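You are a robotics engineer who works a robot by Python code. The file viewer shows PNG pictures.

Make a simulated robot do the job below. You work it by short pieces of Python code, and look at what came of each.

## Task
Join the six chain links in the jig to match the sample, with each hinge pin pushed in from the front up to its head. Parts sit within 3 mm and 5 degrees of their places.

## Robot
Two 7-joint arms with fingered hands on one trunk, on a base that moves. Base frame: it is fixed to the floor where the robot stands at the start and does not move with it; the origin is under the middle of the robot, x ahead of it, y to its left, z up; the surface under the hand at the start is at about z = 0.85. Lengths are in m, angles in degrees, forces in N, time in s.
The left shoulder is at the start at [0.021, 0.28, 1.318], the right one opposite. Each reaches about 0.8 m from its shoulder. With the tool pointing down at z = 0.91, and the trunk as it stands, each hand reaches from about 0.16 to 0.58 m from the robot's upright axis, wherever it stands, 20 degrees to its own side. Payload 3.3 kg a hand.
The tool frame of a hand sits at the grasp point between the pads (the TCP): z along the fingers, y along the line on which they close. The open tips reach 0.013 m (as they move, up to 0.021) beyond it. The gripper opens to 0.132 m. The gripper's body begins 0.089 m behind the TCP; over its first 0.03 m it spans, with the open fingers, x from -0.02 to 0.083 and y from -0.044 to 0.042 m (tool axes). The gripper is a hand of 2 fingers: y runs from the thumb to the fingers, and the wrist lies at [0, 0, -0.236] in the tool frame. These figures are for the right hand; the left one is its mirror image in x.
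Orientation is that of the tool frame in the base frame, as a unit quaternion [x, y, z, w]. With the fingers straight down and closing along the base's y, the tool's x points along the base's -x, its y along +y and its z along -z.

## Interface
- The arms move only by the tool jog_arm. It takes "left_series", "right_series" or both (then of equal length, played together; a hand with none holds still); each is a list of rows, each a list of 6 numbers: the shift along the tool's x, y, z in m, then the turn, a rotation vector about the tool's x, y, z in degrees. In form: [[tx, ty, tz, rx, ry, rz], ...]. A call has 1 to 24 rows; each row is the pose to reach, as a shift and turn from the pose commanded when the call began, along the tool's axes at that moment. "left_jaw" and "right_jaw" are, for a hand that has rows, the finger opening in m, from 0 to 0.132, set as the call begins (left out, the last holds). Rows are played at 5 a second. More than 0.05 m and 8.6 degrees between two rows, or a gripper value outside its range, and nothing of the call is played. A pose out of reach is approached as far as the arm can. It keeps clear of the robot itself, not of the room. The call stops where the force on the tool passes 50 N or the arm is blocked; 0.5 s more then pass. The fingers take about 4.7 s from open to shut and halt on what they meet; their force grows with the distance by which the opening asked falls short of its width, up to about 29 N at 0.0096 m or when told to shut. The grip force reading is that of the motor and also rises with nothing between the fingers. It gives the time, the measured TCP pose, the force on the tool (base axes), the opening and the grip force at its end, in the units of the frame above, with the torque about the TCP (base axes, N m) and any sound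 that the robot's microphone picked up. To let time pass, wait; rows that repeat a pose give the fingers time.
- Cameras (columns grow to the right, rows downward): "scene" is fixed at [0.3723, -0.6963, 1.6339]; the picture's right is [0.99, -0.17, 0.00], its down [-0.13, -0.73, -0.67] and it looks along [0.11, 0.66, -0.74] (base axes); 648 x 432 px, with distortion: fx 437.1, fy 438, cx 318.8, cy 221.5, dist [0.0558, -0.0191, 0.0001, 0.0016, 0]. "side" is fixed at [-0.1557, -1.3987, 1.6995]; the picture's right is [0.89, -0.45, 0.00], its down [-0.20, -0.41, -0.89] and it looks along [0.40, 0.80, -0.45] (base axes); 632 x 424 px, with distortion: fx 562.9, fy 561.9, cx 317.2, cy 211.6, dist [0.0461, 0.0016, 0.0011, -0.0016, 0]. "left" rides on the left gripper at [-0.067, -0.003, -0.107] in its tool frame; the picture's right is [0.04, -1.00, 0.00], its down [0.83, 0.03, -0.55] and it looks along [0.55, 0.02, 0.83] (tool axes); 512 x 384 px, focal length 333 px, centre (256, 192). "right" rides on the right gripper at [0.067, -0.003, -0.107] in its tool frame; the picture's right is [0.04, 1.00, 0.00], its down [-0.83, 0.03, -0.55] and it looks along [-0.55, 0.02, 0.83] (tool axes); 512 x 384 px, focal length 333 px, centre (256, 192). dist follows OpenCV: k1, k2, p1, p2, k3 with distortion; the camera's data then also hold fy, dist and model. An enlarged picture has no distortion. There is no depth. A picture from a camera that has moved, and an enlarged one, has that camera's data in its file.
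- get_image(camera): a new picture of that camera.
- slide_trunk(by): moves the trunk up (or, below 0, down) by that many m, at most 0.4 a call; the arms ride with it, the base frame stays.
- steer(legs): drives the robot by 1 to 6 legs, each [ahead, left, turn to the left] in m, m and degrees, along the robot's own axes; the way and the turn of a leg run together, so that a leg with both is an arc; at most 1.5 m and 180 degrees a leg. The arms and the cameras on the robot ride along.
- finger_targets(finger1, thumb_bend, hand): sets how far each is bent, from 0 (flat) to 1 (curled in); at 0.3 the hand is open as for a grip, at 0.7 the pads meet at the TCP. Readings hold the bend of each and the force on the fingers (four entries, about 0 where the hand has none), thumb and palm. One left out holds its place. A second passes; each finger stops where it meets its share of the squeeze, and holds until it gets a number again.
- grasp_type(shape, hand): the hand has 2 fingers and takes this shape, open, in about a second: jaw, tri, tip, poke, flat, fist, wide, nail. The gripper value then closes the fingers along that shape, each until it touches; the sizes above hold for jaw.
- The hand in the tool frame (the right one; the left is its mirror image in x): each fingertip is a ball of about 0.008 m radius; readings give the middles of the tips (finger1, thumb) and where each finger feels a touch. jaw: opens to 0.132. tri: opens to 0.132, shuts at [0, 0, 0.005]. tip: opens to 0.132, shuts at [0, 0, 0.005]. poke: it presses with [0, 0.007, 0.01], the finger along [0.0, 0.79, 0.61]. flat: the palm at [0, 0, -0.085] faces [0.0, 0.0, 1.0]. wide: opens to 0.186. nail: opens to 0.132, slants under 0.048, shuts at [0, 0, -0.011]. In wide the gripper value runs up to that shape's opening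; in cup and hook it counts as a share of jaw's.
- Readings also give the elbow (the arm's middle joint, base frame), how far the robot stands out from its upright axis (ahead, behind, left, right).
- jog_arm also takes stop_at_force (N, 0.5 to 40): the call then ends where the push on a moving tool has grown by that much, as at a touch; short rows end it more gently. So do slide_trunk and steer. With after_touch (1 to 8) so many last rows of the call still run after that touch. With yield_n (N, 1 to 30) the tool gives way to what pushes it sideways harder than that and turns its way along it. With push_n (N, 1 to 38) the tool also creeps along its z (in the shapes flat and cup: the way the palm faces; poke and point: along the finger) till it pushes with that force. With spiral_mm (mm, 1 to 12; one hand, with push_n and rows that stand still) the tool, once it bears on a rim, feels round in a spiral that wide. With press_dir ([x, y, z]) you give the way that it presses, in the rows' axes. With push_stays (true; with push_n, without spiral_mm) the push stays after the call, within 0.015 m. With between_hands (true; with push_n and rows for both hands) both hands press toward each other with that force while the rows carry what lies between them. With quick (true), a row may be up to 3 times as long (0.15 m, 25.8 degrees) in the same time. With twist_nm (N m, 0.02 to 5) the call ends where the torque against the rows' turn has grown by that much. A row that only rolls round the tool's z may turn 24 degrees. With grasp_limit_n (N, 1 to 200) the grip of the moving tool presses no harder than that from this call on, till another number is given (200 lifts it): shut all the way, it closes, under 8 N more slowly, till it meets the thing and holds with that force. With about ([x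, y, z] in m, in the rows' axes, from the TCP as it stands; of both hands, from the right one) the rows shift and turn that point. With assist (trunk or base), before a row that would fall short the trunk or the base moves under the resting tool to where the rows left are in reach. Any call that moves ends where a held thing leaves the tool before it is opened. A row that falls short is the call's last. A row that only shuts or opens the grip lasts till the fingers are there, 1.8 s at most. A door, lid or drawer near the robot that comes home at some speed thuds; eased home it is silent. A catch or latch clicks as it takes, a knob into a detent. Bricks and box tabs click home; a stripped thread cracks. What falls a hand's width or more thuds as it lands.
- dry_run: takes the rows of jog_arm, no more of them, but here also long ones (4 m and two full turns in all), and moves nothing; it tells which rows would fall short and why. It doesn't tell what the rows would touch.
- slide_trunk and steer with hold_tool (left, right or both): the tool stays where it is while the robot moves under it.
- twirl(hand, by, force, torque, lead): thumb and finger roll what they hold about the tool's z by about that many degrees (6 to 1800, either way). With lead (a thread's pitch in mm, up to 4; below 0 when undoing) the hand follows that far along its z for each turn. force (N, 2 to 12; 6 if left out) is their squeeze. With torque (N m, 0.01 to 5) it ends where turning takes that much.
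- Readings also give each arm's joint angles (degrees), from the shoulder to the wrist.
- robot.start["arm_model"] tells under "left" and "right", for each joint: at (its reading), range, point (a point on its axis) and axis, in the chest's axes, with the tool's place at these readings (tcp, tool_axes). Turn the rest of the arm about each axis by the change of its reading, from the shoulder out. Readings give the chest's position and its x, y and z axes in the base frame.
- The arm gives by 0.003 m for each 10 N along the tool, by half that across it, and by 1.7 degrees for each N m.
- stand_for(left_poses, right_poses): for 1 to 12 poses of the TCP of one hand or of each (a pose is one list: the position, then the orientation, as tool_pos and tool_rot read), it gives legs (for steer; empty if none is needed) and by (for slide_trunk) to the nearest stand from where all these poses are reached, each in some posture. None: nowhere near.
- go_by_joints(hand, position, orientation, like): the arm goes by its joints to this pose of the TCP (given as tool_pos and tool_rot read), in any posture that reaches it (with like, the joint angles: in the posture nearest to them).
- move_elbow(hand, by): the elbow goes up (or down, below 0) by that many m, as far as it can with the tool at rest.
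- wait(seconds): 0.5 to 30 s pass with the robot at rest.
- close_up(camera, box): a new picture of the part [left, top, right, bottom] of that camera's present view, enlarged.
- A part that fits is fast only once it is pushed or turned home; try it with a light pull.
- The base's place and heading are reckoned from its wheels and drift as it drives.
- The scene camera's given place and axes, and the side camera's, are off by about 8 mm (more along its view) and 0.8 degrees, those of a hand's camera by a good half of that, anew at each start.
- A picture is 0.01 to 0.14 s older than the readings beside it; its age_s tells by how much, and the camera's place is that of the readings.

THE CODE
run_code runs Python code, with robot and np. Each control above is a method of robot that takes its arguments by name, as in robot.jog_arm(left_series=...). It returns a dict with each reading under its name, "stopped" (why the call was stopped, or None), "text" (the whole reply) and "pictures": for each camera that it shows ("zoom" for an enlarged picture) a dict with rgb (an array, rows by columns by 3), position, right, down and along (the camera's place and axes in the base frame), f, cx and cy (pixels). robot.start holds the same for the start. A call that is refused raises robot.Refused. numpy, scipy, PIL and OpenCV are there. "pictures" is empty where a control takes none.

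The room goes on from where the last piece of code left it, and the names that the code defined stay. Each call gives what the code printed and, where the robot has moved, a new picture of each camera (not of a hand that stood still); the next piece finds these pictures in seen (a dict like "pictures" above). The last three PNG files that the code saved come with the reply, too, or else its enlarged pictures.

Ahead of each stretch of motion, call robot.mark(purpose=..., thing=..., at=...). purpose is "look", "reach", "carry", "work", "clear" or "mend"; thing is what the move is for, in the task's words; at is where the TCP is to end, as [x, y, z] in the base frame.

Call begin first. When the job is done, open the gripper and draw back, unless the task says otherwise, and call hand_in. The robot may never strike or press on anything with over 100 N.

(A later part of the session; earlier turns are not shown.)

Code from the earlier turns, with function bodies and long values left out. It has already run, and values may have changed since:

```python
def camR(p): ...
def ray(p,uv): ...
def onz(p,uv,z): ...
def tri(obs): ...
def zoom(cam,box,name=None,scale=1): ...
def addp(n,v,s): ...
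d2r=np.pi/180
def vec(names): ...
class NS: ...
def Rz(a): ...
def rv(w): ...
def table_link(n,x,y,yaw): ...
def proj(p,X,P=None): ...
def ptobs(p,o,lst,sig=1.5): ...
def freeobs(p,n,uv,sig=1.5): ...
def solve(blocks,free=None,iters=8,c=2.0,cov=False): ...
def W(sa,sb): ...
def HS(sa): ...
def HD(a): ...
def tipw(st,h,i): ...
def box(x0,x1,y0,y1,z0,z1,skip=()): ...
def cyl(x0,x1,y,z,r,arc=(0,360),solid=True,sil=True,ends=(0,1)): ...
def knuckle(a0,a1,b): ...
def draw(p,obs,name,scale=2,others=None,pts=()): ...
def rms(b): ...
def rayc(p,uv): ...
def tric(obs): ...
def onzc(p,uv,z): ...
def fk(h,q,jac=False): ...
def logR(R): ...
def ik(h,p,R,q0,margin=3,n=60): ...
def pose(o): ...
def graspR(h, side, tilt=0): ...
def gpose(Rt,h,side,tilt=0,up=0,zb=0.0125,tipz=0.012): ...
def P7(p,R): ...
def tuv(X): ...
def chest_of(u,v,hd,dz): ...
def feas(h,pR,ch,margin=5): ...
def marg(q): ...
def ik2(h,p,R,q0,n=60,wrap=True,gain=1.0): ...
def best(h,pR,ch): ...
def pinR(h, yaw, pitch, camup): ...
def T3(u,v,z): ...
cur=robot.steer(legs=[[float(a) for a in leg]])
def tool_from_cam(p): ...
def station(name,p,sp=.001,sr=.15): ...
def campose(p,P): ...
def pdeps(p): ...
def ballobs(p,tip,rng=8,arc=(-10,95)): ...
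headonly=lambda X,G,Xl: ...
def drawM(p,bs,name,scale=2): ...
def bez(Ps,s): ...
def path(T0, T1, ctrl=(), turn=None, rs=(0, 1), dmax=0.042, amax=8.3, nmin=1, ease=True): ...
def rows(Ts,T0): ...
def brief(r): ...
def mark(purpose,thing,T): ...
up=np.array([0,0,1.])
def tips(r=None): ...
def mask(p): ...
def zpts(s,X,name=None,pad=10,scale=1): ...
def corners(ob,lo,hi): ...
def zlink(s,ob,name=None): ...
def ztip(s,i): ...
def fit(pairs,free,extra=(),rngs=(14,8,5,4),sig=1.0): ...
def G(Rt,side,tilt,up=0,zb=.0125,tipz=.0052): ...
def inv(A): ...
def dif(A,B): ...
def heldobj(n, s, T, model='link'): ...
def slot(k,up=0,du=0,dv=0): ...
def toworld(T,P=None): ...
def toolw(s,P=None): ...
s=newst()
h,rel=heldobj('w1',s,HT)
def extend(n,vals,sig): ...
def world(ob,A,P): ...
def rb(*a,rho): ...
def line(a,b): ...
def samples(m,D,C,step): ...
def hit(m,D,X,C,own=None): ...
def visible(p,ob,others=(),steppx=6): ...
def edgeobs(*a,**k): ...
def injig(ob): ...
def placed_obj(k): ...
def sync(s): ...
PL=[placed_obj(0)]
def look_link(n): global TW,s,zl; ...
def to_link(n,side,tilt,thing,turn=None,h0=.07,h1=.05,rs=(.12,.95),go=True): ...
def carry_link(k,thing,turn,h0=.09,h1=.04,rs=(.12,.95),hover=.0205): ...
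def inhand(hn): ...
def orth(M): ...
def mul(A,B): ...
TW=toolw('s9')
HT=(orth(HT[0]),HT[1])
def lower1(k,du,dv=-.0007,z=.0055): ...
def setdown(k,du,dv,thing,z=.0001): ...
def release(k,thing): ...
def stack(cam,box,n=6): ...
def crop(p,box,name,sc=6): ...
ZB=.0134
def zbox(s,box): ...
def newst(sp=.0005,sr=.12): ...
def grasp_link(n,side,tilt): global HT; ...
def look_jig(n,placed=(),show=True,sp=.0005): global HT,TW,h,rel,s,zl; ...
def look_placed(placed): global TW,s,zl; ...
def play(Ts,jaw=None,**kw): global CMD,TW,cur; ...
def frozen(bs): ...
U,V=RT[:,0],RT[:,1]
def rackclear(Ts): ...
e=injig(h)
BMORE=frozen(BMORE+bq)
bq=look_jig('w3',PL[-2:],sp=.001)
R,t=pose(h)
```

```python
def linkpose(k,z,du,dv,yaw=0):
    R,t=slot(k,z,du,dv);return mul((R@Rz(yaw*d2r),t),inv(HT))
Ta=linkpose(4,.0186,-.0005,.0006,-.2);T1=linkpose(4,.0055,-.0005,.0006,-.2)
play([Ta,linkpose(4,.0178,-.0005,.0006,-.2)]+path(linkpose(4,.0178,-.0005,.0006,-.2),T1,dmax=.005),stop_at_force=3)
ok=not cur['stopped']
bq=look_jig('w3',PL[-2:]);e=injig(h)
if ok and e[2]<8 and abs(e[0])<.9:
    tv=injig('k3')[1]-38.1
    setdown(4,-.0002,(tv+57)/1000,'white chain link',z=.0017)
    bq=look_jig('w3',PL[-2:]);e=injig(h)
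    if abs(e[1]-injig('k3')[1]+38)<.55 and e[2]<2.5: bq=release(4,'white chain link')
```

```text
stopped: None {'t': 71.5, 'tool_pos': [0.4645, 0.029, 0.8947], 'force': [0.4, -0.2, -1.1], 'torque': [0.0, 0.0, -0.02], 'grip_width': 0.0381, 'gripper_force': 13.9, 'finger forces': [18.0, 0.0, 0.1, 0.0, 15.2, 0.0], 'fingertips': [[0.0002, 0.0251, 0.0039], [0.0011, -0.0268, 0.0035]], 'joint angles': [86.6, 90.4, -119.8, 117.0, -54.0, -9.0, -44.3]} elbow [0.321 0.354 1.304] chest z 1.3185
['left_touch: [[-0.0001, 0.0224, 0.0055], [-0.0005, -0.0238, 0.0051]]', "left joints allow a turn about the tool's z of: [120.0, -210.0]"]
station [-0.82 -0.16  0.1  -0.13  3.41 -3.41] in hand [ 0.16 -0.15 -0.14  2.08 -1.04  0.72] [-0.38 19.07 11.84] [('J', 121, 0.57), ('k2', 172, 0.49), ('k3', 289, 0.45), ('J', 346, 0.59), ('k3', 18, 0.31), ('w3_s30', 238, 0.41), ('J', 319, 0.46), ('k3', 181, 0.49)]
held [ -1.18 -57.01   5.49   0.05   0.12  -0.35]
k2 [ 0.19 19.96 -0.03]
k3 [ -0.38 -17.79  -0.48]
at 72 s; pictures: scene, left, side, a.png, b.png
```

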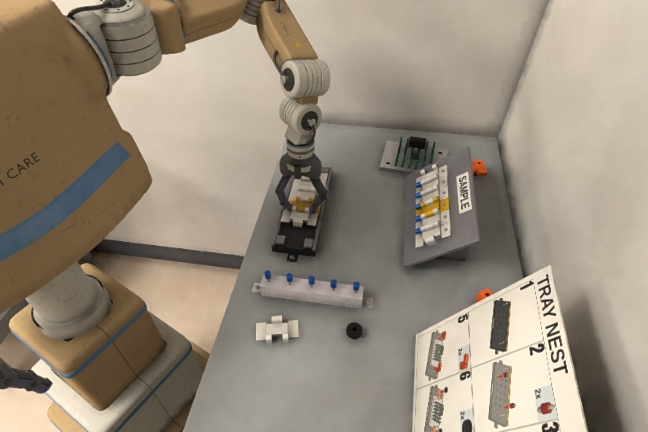

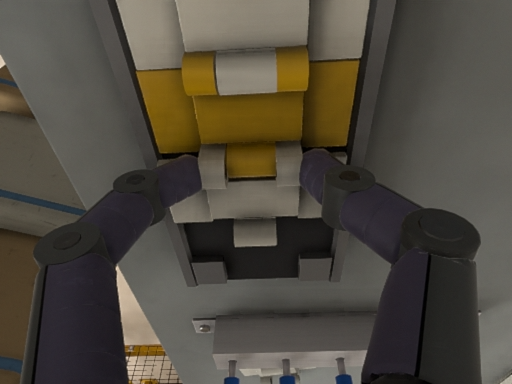

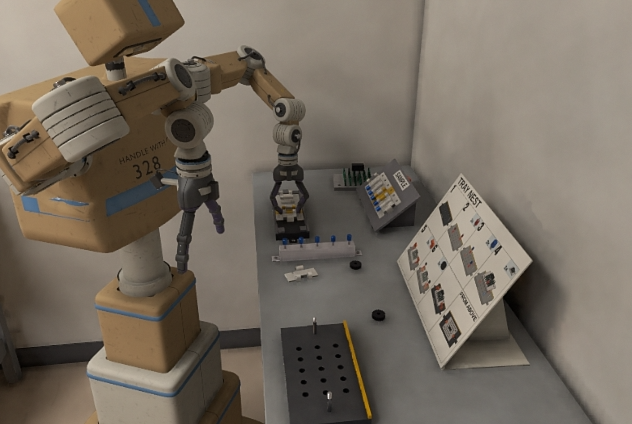

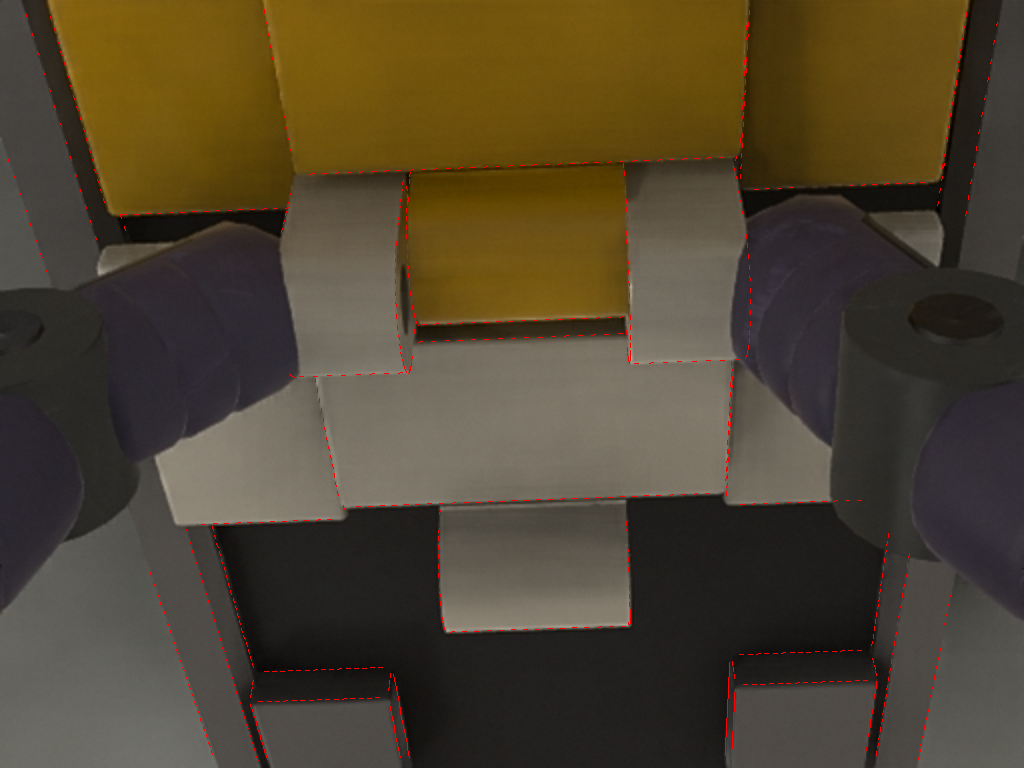

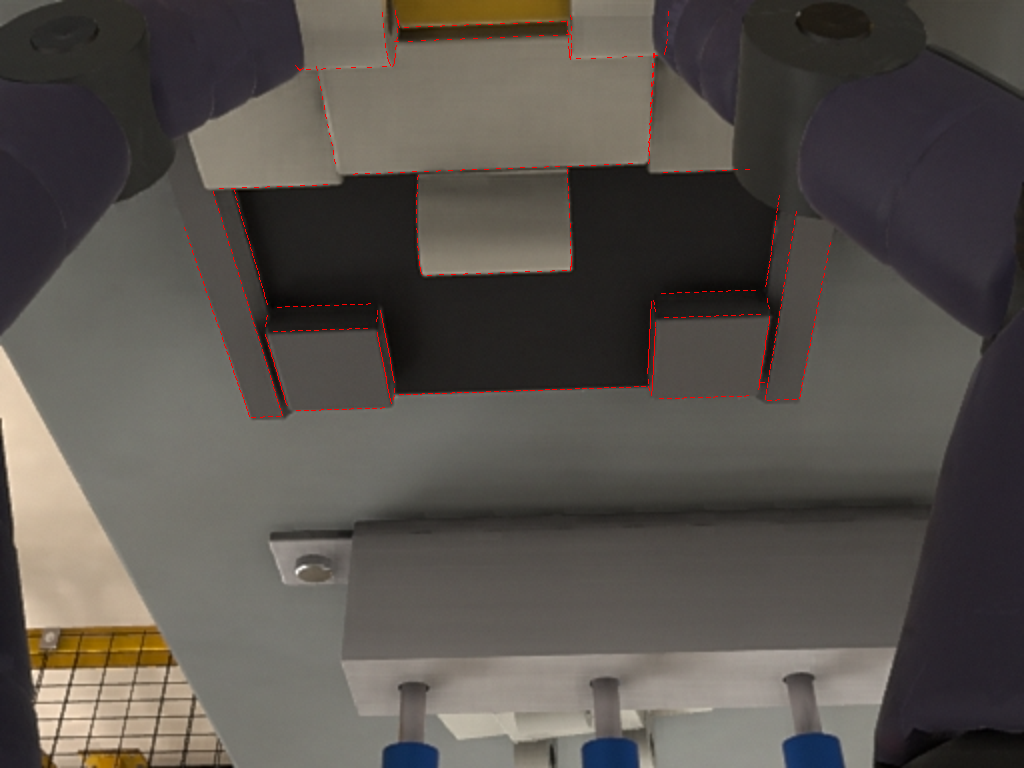

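```python
tv=injig('k3')[1]-38.1
setdown(4,-.0003,(tv+57)/1000,'white chain link',z=.0016)
bq=look_jig('w3',PL[-2:]);e=injig(h)
if abs(e[1]-injig('k3')[1]+38)<.65 and e[2]<2.5: bq=release(4,'white chain link')
```

```text
stopped: None {'t': 72.2, 'tool_pos': [0.4649, 0.0305, 0.8928], 'force': [1.0, -0.1, -0.3], 'torque': [-0.01, 0.05, 0.03], 'grip_width': 0.0381, 'gripper_force': 14.2, 'finger forces': [18.7, 0.0, 0.1, 0.0, 14.9, 0.1], 'fingertips': [[0.0002, 0.0251, 0.0039], [0.0011, -0.0268, 0.0035]], 'joint angles': [86.0, 90.3, -120.2, 116.9, -52.7, -9.7, -44.2]} elbow [0.316 0.354 1.301] chest z 1.3185
['left_touch: [[0.0008, 0.0222, 0.006], [-0.0003, -0.0232, 0.0044]]', "left joints allow a turn about the tool's z of: [120.0, -210.0]"]
station [-0.74 -0.56  0.82 -0.68 -2.6   2.14] in hand [-0.05  0.01  0.02 -0.66  1.43 -0.99] [-0.36 19.05 11.84] [('J', 96, 0.57), ('k2', 181, 0.45), ('k3', 280, 0.58), ('J', 366, 0.47), ('k3', 25, 1.98), ('w3_s31', 210, 0.37), ('J', 288, 0.52), ('k3', 175, 0.66)]
held [ -0.78 -56.64   2.42   0.02  -0.07   0.07]
k2 [ 0.22 20.   -0.02]
k3 [ -0.32 -17.68  -0.5 ]
at 72 s; pictures: scene, left, side, a.png, b.png
```

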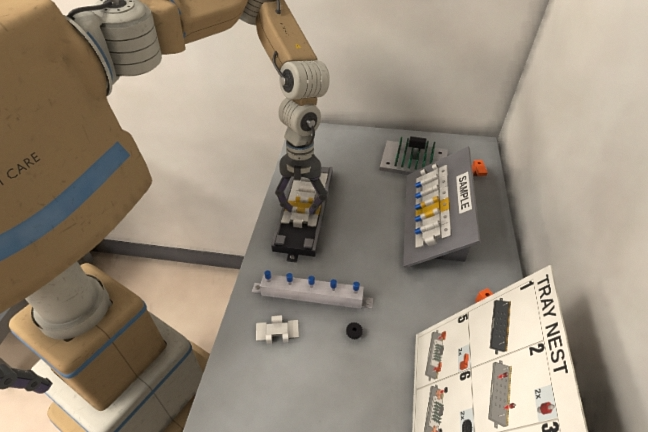

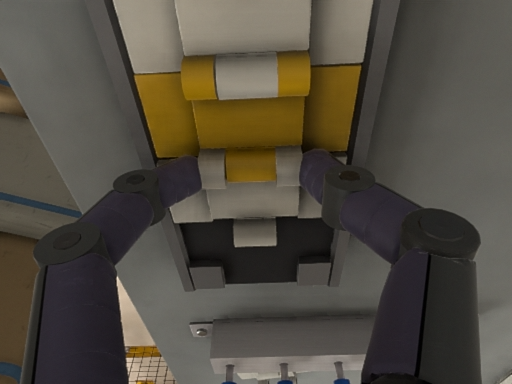

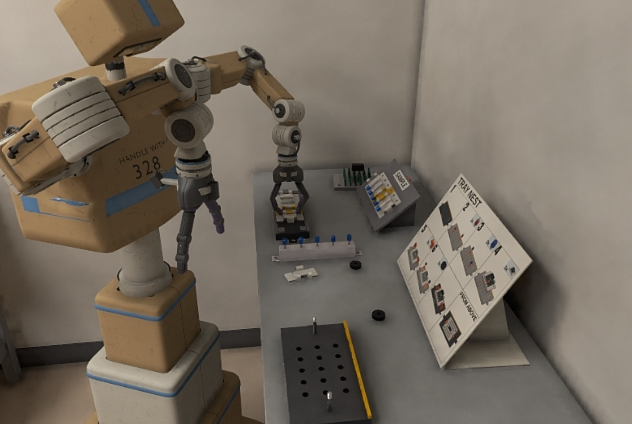

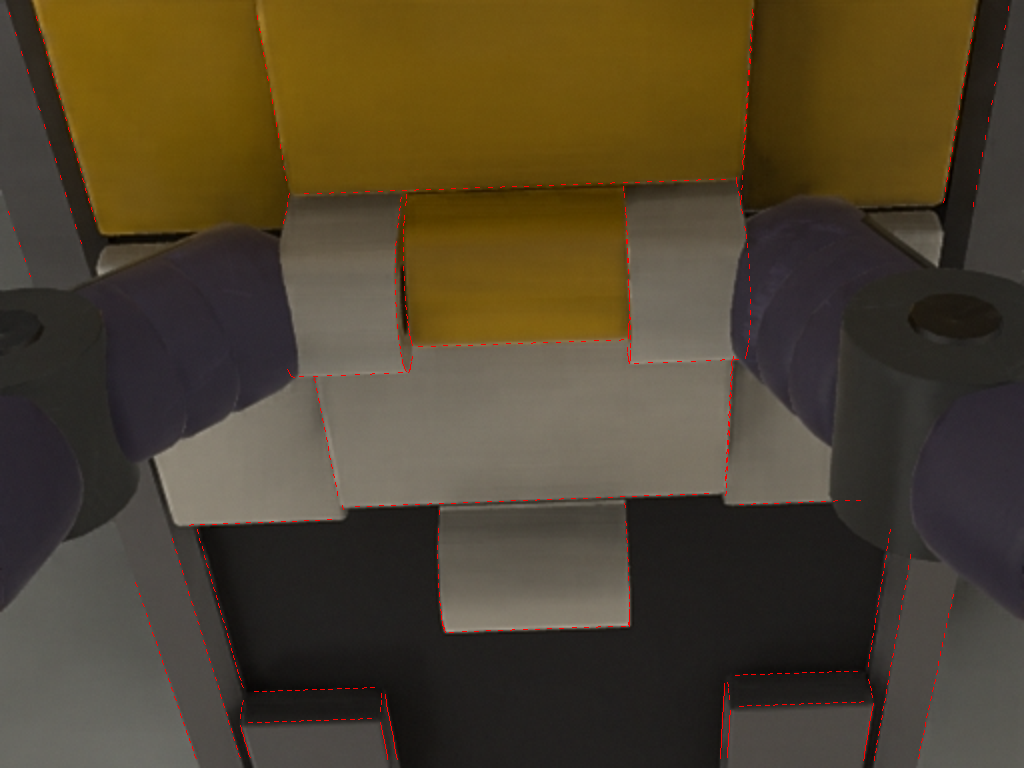

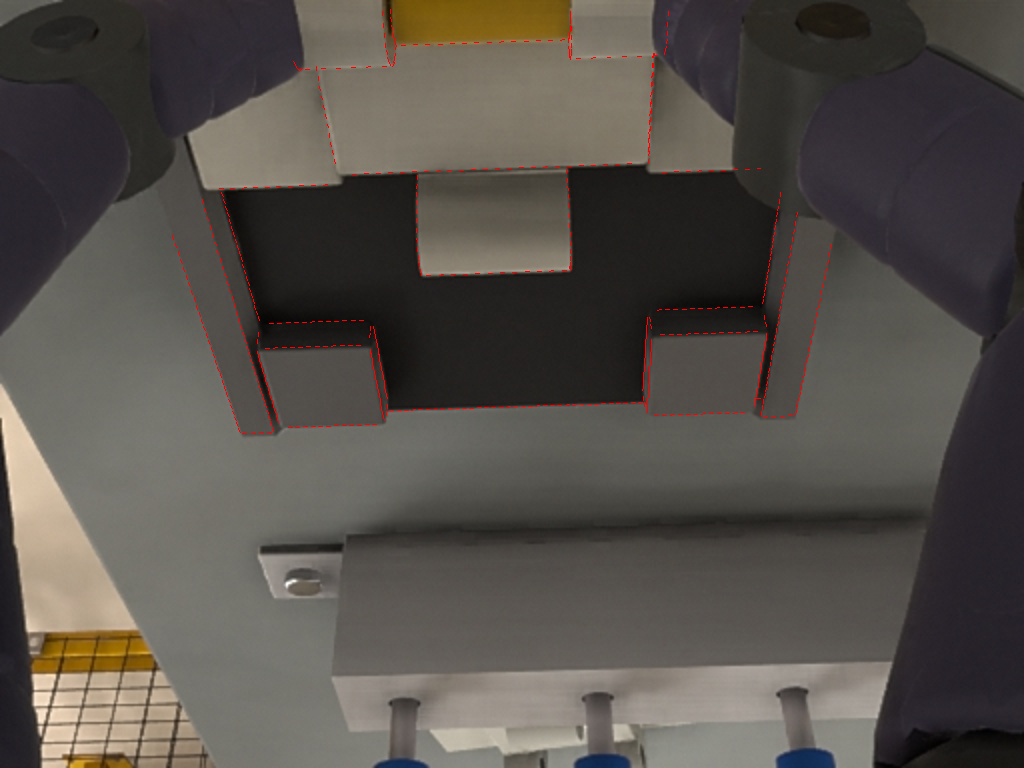

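```python
play([(TW[0],TW[1]+V*.0008+U*.0005-up*.0007)])
bq=release(4,'white chain link')
```

```text
stopped: None {'t': 72.8, 'tool_pos': [0.4664, 0.0306, 0.8912], 'force': [0.6, 0.8, -0.2], 'torque': [-0.03, -0.02, -0.01], 'grip_width': 0.0381, 'gripper_force': 14.2, 'finger forces': [18.4, 0.0, 0.0, 0.0, 14.7, 0.0], 'fingertips': [[0.0002, 0.0251, 0.0039], [0.0011, -0.0268, 0.0035]], 'joint angles': [85.9, 90.5, -120.2, 116.6, -52.6, -9.6, -44.5]} elbow [0.318 0.355 1.3  ] chest z 1.3185
['left_touch: [[0.0005, 0.0218, 0.0062], [0.0001, -0.0225, 0.0043]]', "left joints allow a turn about the tool's z of: [120.0, -210.0]"]
stopped: None {'t': 73.8, 'tool_pos': [0.4671, 0.0303, 0.8914], 'force': [0.4, 0.2, 0.3], 'torque': [-0.04, -0.02, -0.01], 'grip_width': 0.0526, 'gripper_force': 0.1, 'finger forces': [0.3, 0.0, 0.0, 0.0, 0.0, 0.0], 'fingertips': [[0.0009, 0.034, 0.0056], [-0.0002, -0.0337, 0.0044]], 'joint angles': [85.9, 90.4, -120.3, 116.4, -52.5, -9.5, -44.7]} elbow [0.318 0.355 1.3  ] chest z 1.3185
['left_mean force: [-0.25, -0.24, -0.08]', 'left_touch: [[-0.0049, 0.0342, 0.0138], -]', "left joints allow a turn about the tool's z of: [120.0, -210.0]"]
[('J', 79, 0.85), ('k2', 156, 0.42), ('k3', 283, 0.64), ('k4', 122, 0.64), ('J', 392, 0.47), ('k3', 29, 1.83), ('k4', 164, 0.41), ('J', 267, 0.59), ('k3', 194, 0.77), ('k4', 262, 0.51)]
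k2 [ 0.18 20.07  0.01]
k3 [ -0.29 -17.25  -0.04]
k4 [ -0.09 -54.74   0.03]
at 74 s; pictures: scene, left, side, a.png
```

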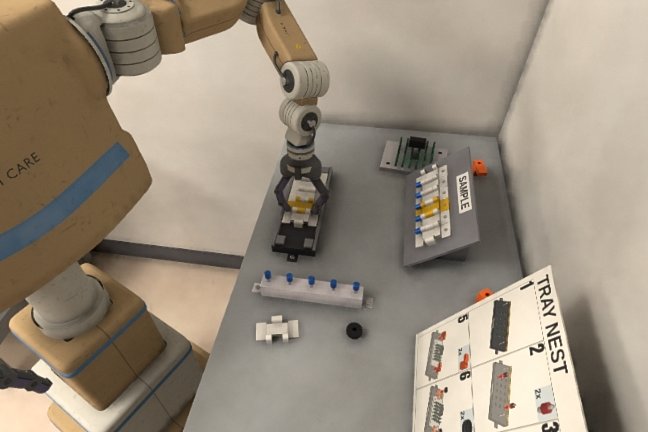

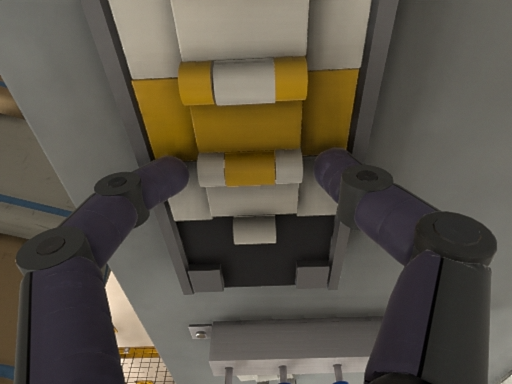

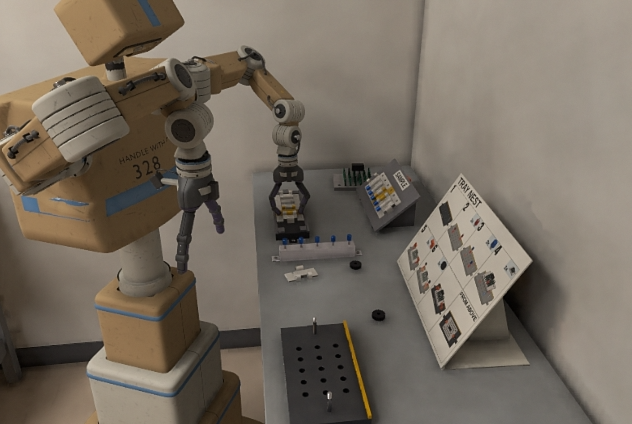

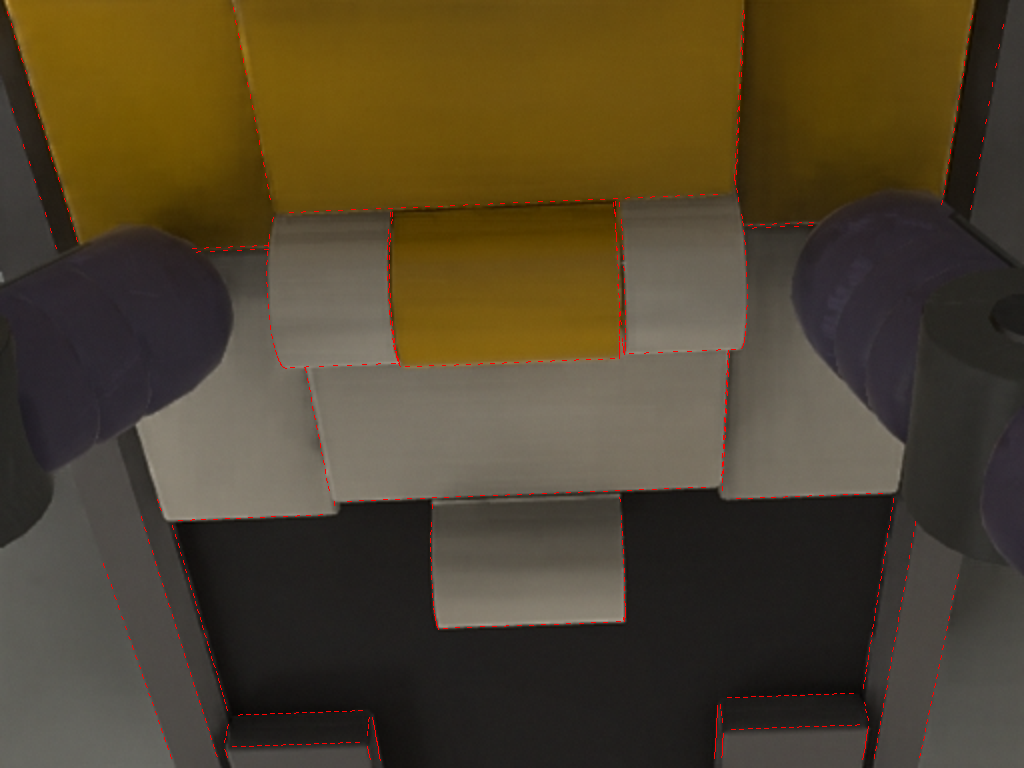

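```python
T1=G(pose('w2'),-1,5,up=.022,zb=ZB);Tl=(TW[0],TW[1]+up*.014);Ts=path(Tl,T1,ctrl=[Tl[1]+up*.05,T1[1]+up*.13]);c=rackclear(Ts);print(c,[tuv(t[1])[1:].tolist() for t in Ts]);assert c>.025
bq=to_link('w2',-1,5,'white chain link',turn=14,h0=.05,h1=.13,rs=(.05,.9))
```

```text
0.036 [[0.169, 0.924], [0.132, 0.943], [0.092, 0.955], [0.051, 0.963], [0.01, 0.967], [-0.032, 0.967], [-0.073, 0.96], [-0.11, 0.943], [-0.134, 0.91], [-0.137, 0.892]]
11 every row is in reach
left fingertips at the last pose, as now bent (base frame): [[0.337, -0.27, 0.886], [0.405, -0.277, 0.886]]
stopped: None {'t': 77.1, 'tool_pos': [0.3719, -0.274, 0.8916], 'force': [-0.7, -0.3, -0.6], 'torque': [0.02, 0.0, -0.02], 'grip_width': 0.0523, 'gripper_force': 0.1, 'finger forces': [0.0, 0.1, 0.0, 0.1, 0.0, 0.1], 'fingertips': [[0.0009, 0.034, 0.0056], [-0.0002, -0.0337, 0.0044]], 'joint angles': [87.0, 13.7, -116.5, 89.8, -67.2, -0.9, 24.6]} elbow [0.458 0.021 1.294] chest z 1.3198
["left joints allow a turn about the tool's z of: [210.0, -150.0]"]
station [ 1.57 -2.61 -1.94  3.46 -3.7   2.42] [-0.22  0.15 -1.44] [('w2', 466, 0.51)]
at 77 s; pictures: scene, left, side, a.png
```

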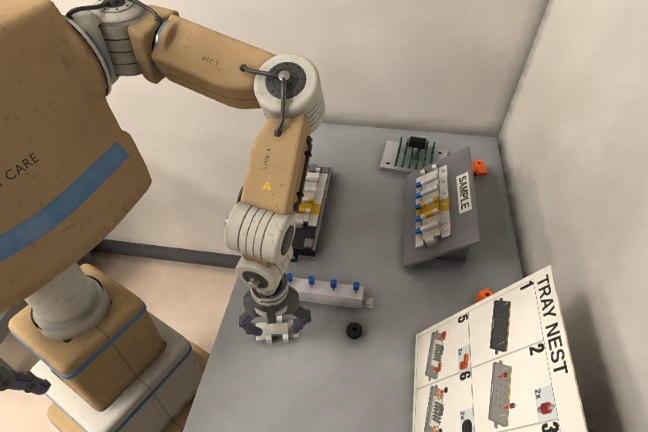

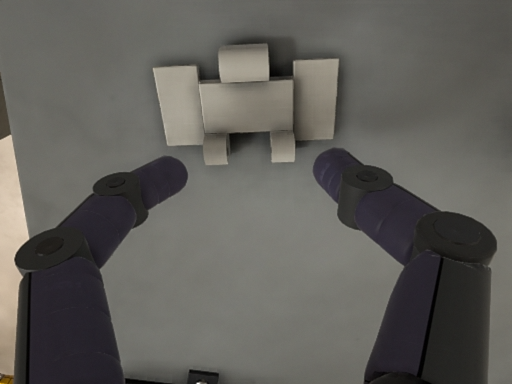

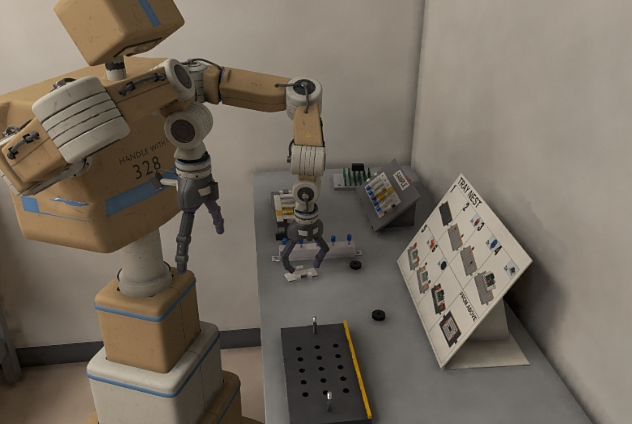

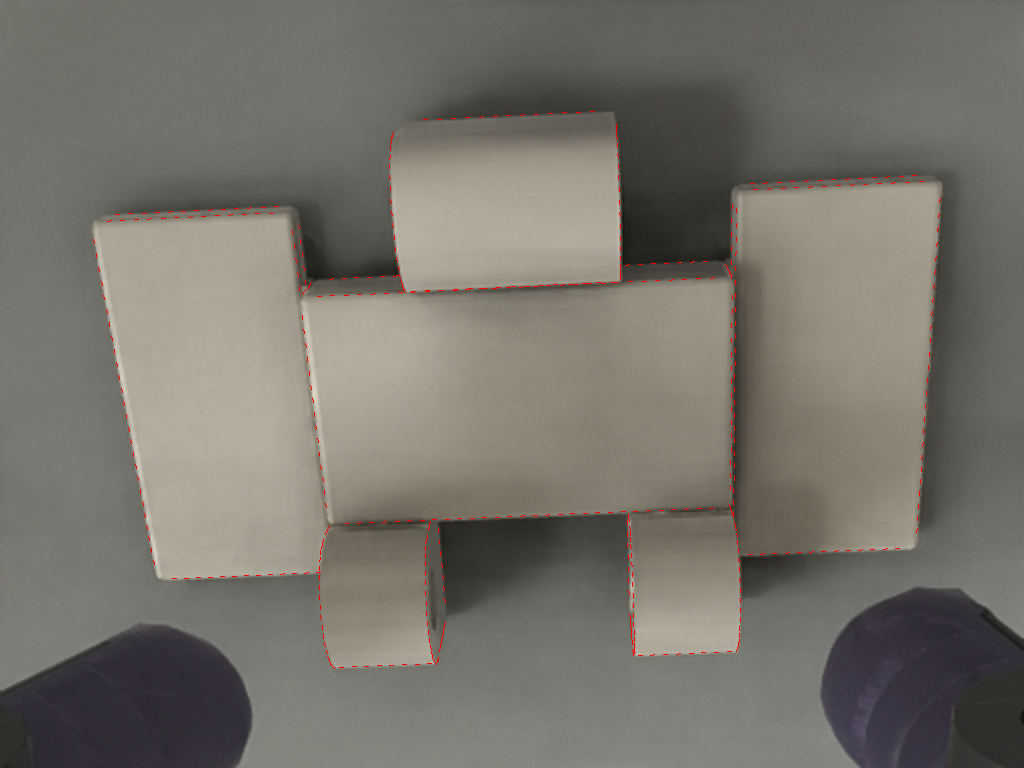

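```python
BMORE+=bq
grasp_link('w2',-1,5)
T1=mul(slot(5,.0215,dv=.0014),inv(HT))
Ts=path(TW,T1,ctrl=[TW[1]+up*.10,TW[1]+up*.14+V*.06,T1[1]+up*.05,T1[1]+up*.025],turn=166,rs=(.05,.86),amax=8.45)
print(len(Ts),[tuv(t[1])[1:].tolist() for t in Ts]);c=rackclear(Ts);print(c);assert c>.03 and len(Ts)<=24
d=robot.dry_run(left_series=rows(Ts,TW))['text'];print(d);assert d.startswith('every row')
mark('carry','white chain link',mul(slot(5),inv(HT)));play(Ts)
bq=look_jig('w2',PL[-4:],sp=.001)
```

```text
stopped: None {'t': 78.6, 'tool_pos': [0.3712, -0.2733, 0.8681], 'force': [-0.2, -0.2, -0.1], 'torque': [0.0, 0.06, 0.0], 'grip_width': 0.0523, 'gripper_force': 0.1, 'finger forces': [0.0, 0.1, 0.1, 0.1, 0.0, 0.0], 'fingertips': [[0.0009, 0.034, 0.0056], [-0.0002, -0.0337, 0.0044]], 'joint angles': [84.0, 12.8, -117.8, 86.5, -65.1, -2.4, 22.7]} elbow [0.455 0.016 1.273] chest z 1.3198
["left joints allow a turn about the tool's z of: [210.0, -160.0]"]
stopped: None {'t': 80.0, 'tool_pos': [0.3712, -0.2735, 0.8682], 'force': [0.8, -0.4, -0.4], 'torque': [0.01, -0.03, 0.01], 'grip_width': 0.0383, 'gripper_force': 13.8, 'finger forces': [16.6, 0.1, 0.0, 0.0, 14.4, 0.1], 'fingertips': [[0.0001, 0.0257, 0.0051], [-0.0004, -0.0279, 0.0033]], 'joint angles': [84.0, 12.8, -117.8, 86.5, -65.1, -2.4, 22.7]} elbow [0.455 0.016 1.273] chest z 1.3198
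['left_mean force: [-0.01, -0.15, 0.19]', 'left_touch: [[0.0003, 0.022, 0.004], [0.0001, -0.0215, 0.0041]]', "left joints allow a turn about the tool's z of: [210.0, -160.0]"]
in hand [-0.22  0.55  1.45  5.48  0.15 -5.42] 0.33 [ 0.12 18.57 11.85]
22 [[-0.135, 0.892], [-0.131, 0.91], [-0.125, 0.924], [-0.116, 0.937], [-0.105, 0.947], [-0.091, 0.956], [-0.076, 0.962], [-0.058, 0.967], [-0.04, 0.97], [-0.02, 0.971], [-0.0, 0.971], [0.019, 0.97], [0.039, 0.968], [0.057, 0.965], [0.075, 0.961], [0.09, 0.956], [0.104, 0.951], [0.116, 0.946], [0.125, 0.941], [0.133, 0.935], [0.138, 0.93], [0.142, 0.912]]
0.04
every row is in reach
left fingertips at the last pose, as now bent (base frame): [[0.477, -0.015, 0.905], [0.427, 0.002, 0.906]]
stopped: None {'t': 85.4, 'tool_pos': [0.4534, -0.0064, 0.9115], 'force': [-0.6, 0.7, -0.2], 'torque': [-0.01, 0.0, -0.03], 'grip_width': 0.0379, 'gripper_force': 13.9, 'finger forces': [18.1, 0.0, 0.0, 0.1, 15.2, 0.0], 'fingertips': [[0.0001, 0.0257, 0.0051], [0.0001, -0.0262, 0.0038]], 'joint angles': [88.2, 83.7, -117.4, 123.1, -59.9, -13.4, 149.6]} elbow [0.346 0.331 1.306] chest z 1.3189
['left_touch: [[0.0001, 0.0223, 0.0062], [-0.0001, -0.022, 0.0045]]', "left joints allow a turn about the tool's z of: [320.0, -20.0]"]
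station [ 0.6   1.22 -1.56 -2.33  0.86 -1.14] in hand [ 0.06 -0.01 -0.07 10.    0.94 -1.39] [ 0.03 18.7  11.74] [('J', 155, 0.27), ('k4', 71, 0.56), ('J', 297, 0.22), ('k1', 168, 0.54), ('k2', 164, 0.52), ('k3', 197, 0.81), ('k4', 122, 0.5), ('w2_s35', 391, 0.5), ('J', 130, 0.22), ('k3', 15, 0.77), ('k4', 99, 0.62)]
held [  0.19 -92.31  19.91   0.43   0.06  -0.14]
k1 [-0.28 57.42  0.02]
k2 [ 0.12 20.15  0.08]
k3 [ -0.27 -17.08   0.06]
k4 [ -0.16 -54.47   0.01]
at 85 s; pictures: scene, left, side, a.png, b.png
```

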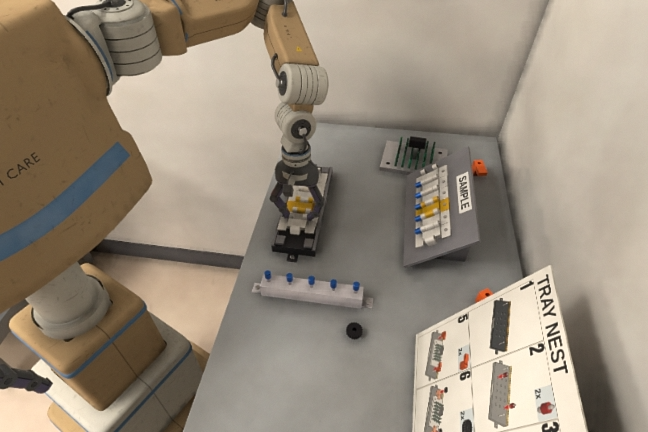

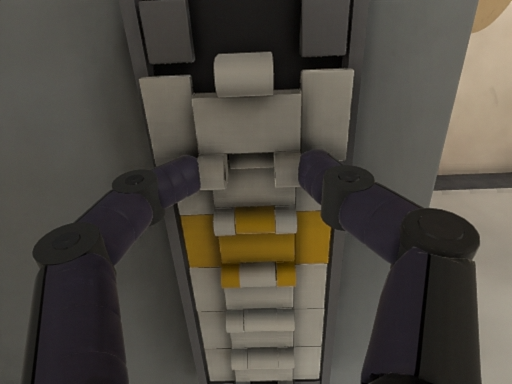

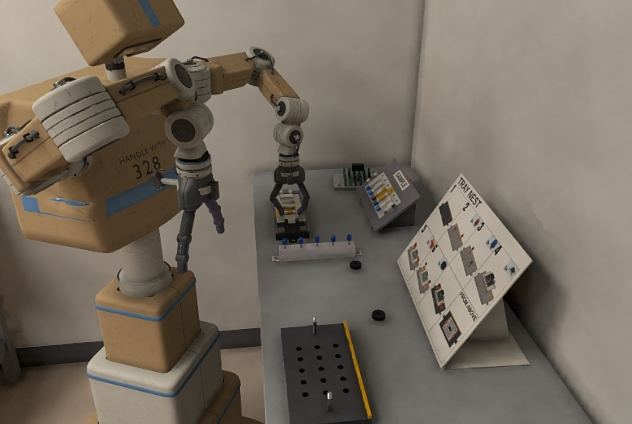

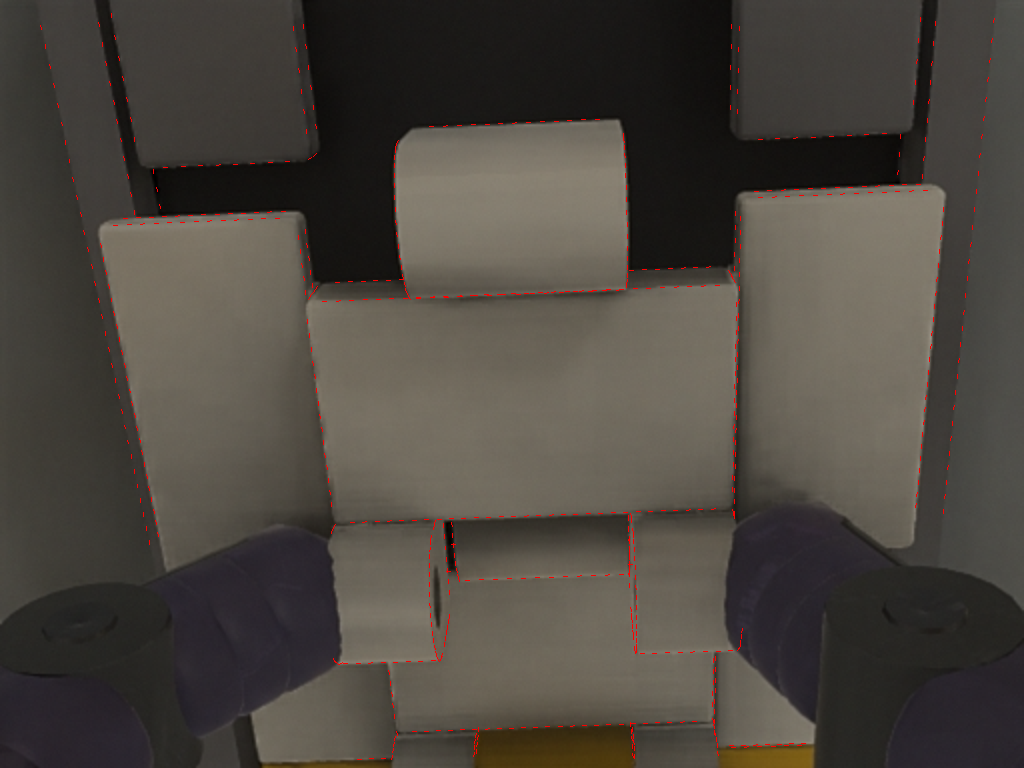

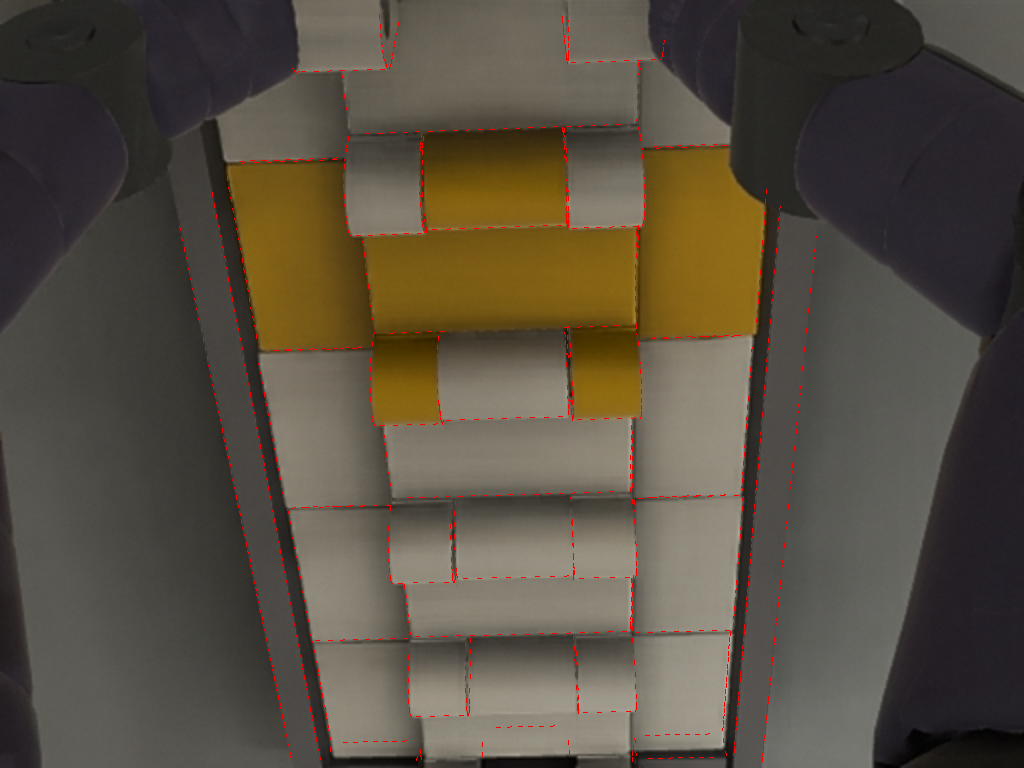

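```python
BMORE=frozen(BMORE+bq)
lower1(5,-.00015,dv=.0019,z=.006)
ok=not cur['stopped']
bq=look_jig('w2',PL[-4:]);e=injig(h)
if ok and e[2]<8 and abs(e[0])<1.2:
    tv=injig('k4')[1]-38.4
    setdown(5,0,(tv+95)/1000,'white chain link',z=.0015)
    bq=look_jig('w2',PL[-4:]);e=injig(h)
    if abs(e[1]-injig('k4')[1]+38.5)<1.1 and e[2]<2.5: bq=release(5,'white chain link')
```

```text
stopped: None {'t': 87.0, 'tool_pos': [0.4519, -0.008, 0.8962], 'force': [0.4, -0.1, -0.6], 'torque': [0.01, 0.0, -0.02], 'grip_width': 0.0379, 'gripper_force': 14.1, 'finger forces': [18.3, 0.0, 0.0, 0.0, 15.3, 0.1], 'fingertips': [[0.0001, 0.0257, 0.0051], [0.0001, -0.0262, 0.0038]], 'joint angles': [85.6, 82.6, -118.5, 121.2, -55.8, -14.2, 147.7]} elbow [0.353 0.333 1.298] chest z 1.3189
['left_touch: [[-0.0001, 0.0223, 0.0056], [0.0003, -0.0221, 0.0037]]', "left joints allow a turn about the tool's z of: [320.0, -20.0]"]
station [-0.54 -0.46  0.89 -0.39  0.76 -3.14] in hand [ 0.01  0.   -0.02  1.25 -1.12 -0.28] [ 0.02 18.71 11.73] [('J', 197, 0.42), ('k4', 61, 0.6), ('J', 219, 0.17), ('k1', 138, 0.49), ('k2', 160, 0.53), ('k3', 210, 0.8), ('k4', 175, 0.52), ('w2_s36', 392, 0.5), ('J', 164, 0.48), ('k4', 73, 0.62)]
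held [ -0.57 -93.73   6.89   0.04  -0.03  -0.2 ]
k1 [-0.27 57.56  0.01]
k2 [ 0.09 20.26  0.11]
k3 [ -0.31 -16.98   0.06]
k4 [ -0.18 -54.43  -0.08]
stopped: None {'t': 87.7, 'tool_pos': [0.4527, -0.0074, 0.8906], 'force': [0.2, 0.1, -0.3], 'torque': [-0.02, 0.0, 0.05], 'grip_width': 0.0379, 'gripper_force': 14.1, 'finger forces': [18.3, 0.0, 0.0, 0.0, 15.3, 0.0], 'fingertips': [[0.0001, 0.0257, 0.0051], [0.0001, -0.0262, 0.0038]], 'joint angles': [84.7, 82.3, -118.8, 120.2, -54.4, -14.2, 147.2]} elbow [0.351 0.33  1.3  ] chest z 1.3189
['left_touch: [[0.0, 0.0217, 0.0062], [-0.0004, -0.0216, 0.0035]]', "left joints allow a turn about the tool's z of: [320.0, -20.0]"]
station [ 0.14 -0.88  0.76 -0.41 -0.3   0.63] in hand [-0.    0.    0.03  1.02  0.88  0.  ] [ 0.02 18.72 11.68] [('J', 195, 0.24), ('k4', 49, 0.52), ('J', 202, 0.19), ('k1', 124, 0.46), ('k2', 173, 0.6), ('k3', 211, 0.83), ('k4', 177, 0.45), ('w2_s37', 383, 0.45), ('J', 158, 0.21), ('k4', 60, 0.53)]
held [  0.43 -93.61   2.29   0.08   0.03   0.04]
k1 [-0.29 57.66  0.02]
k2 [ 0.08 20.3   0.09]
k3 [ -0.29 -16.98   0.17]
k4 [ -0.07 -54.48   0.08]
stopped: None {'t': 88.7, 'tool_pos': [0.4527, -0.0072, 0.8909], 'force': [-1.2, -0.3, 0.8], 'torque': [-0.05, 0.0, 0.0], 'grip_width': 0.0526, 'gripper_force': 0.0, 'finger forces': [0.0, 0.1, 0.0, 0.0, 0.1, 0.1], 'fingertips': [[-0.0001, 0.0339, 0.0047], [0.0001, -0.0337, 0.0037]], 'joint angles': [84.7, 82.4, -118.8, 120.2, -54.5, -14.2, 147.2]} elbow [0.347 0.334 1.301] chest z 1.3189
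['left_mean force: [0.26, -0.11, -0.35]', "left joints allow a turn about the tool's z of: [320.0, -20.0]"]
[('J', 182, 0.47), ('k4', 66, 0.59), ('k5', 377, 0.57), ('J', 297, 0.27), ('k3', 228, 0.98), ('k4', 193, 0.51), ('k5', 47, 0.45), ('J', 148, 0.53), ('k4', 76, 0.48), ('k5', 416, 0.52)]
k3 [ -0.26 -17.05   0.1 ]
k4 [ -0.09 -54.44  -0.04]
k5 [  0.24 -92.51   0.36]
at 89 s; pictures: scene, left, side, b.png, a.png
```

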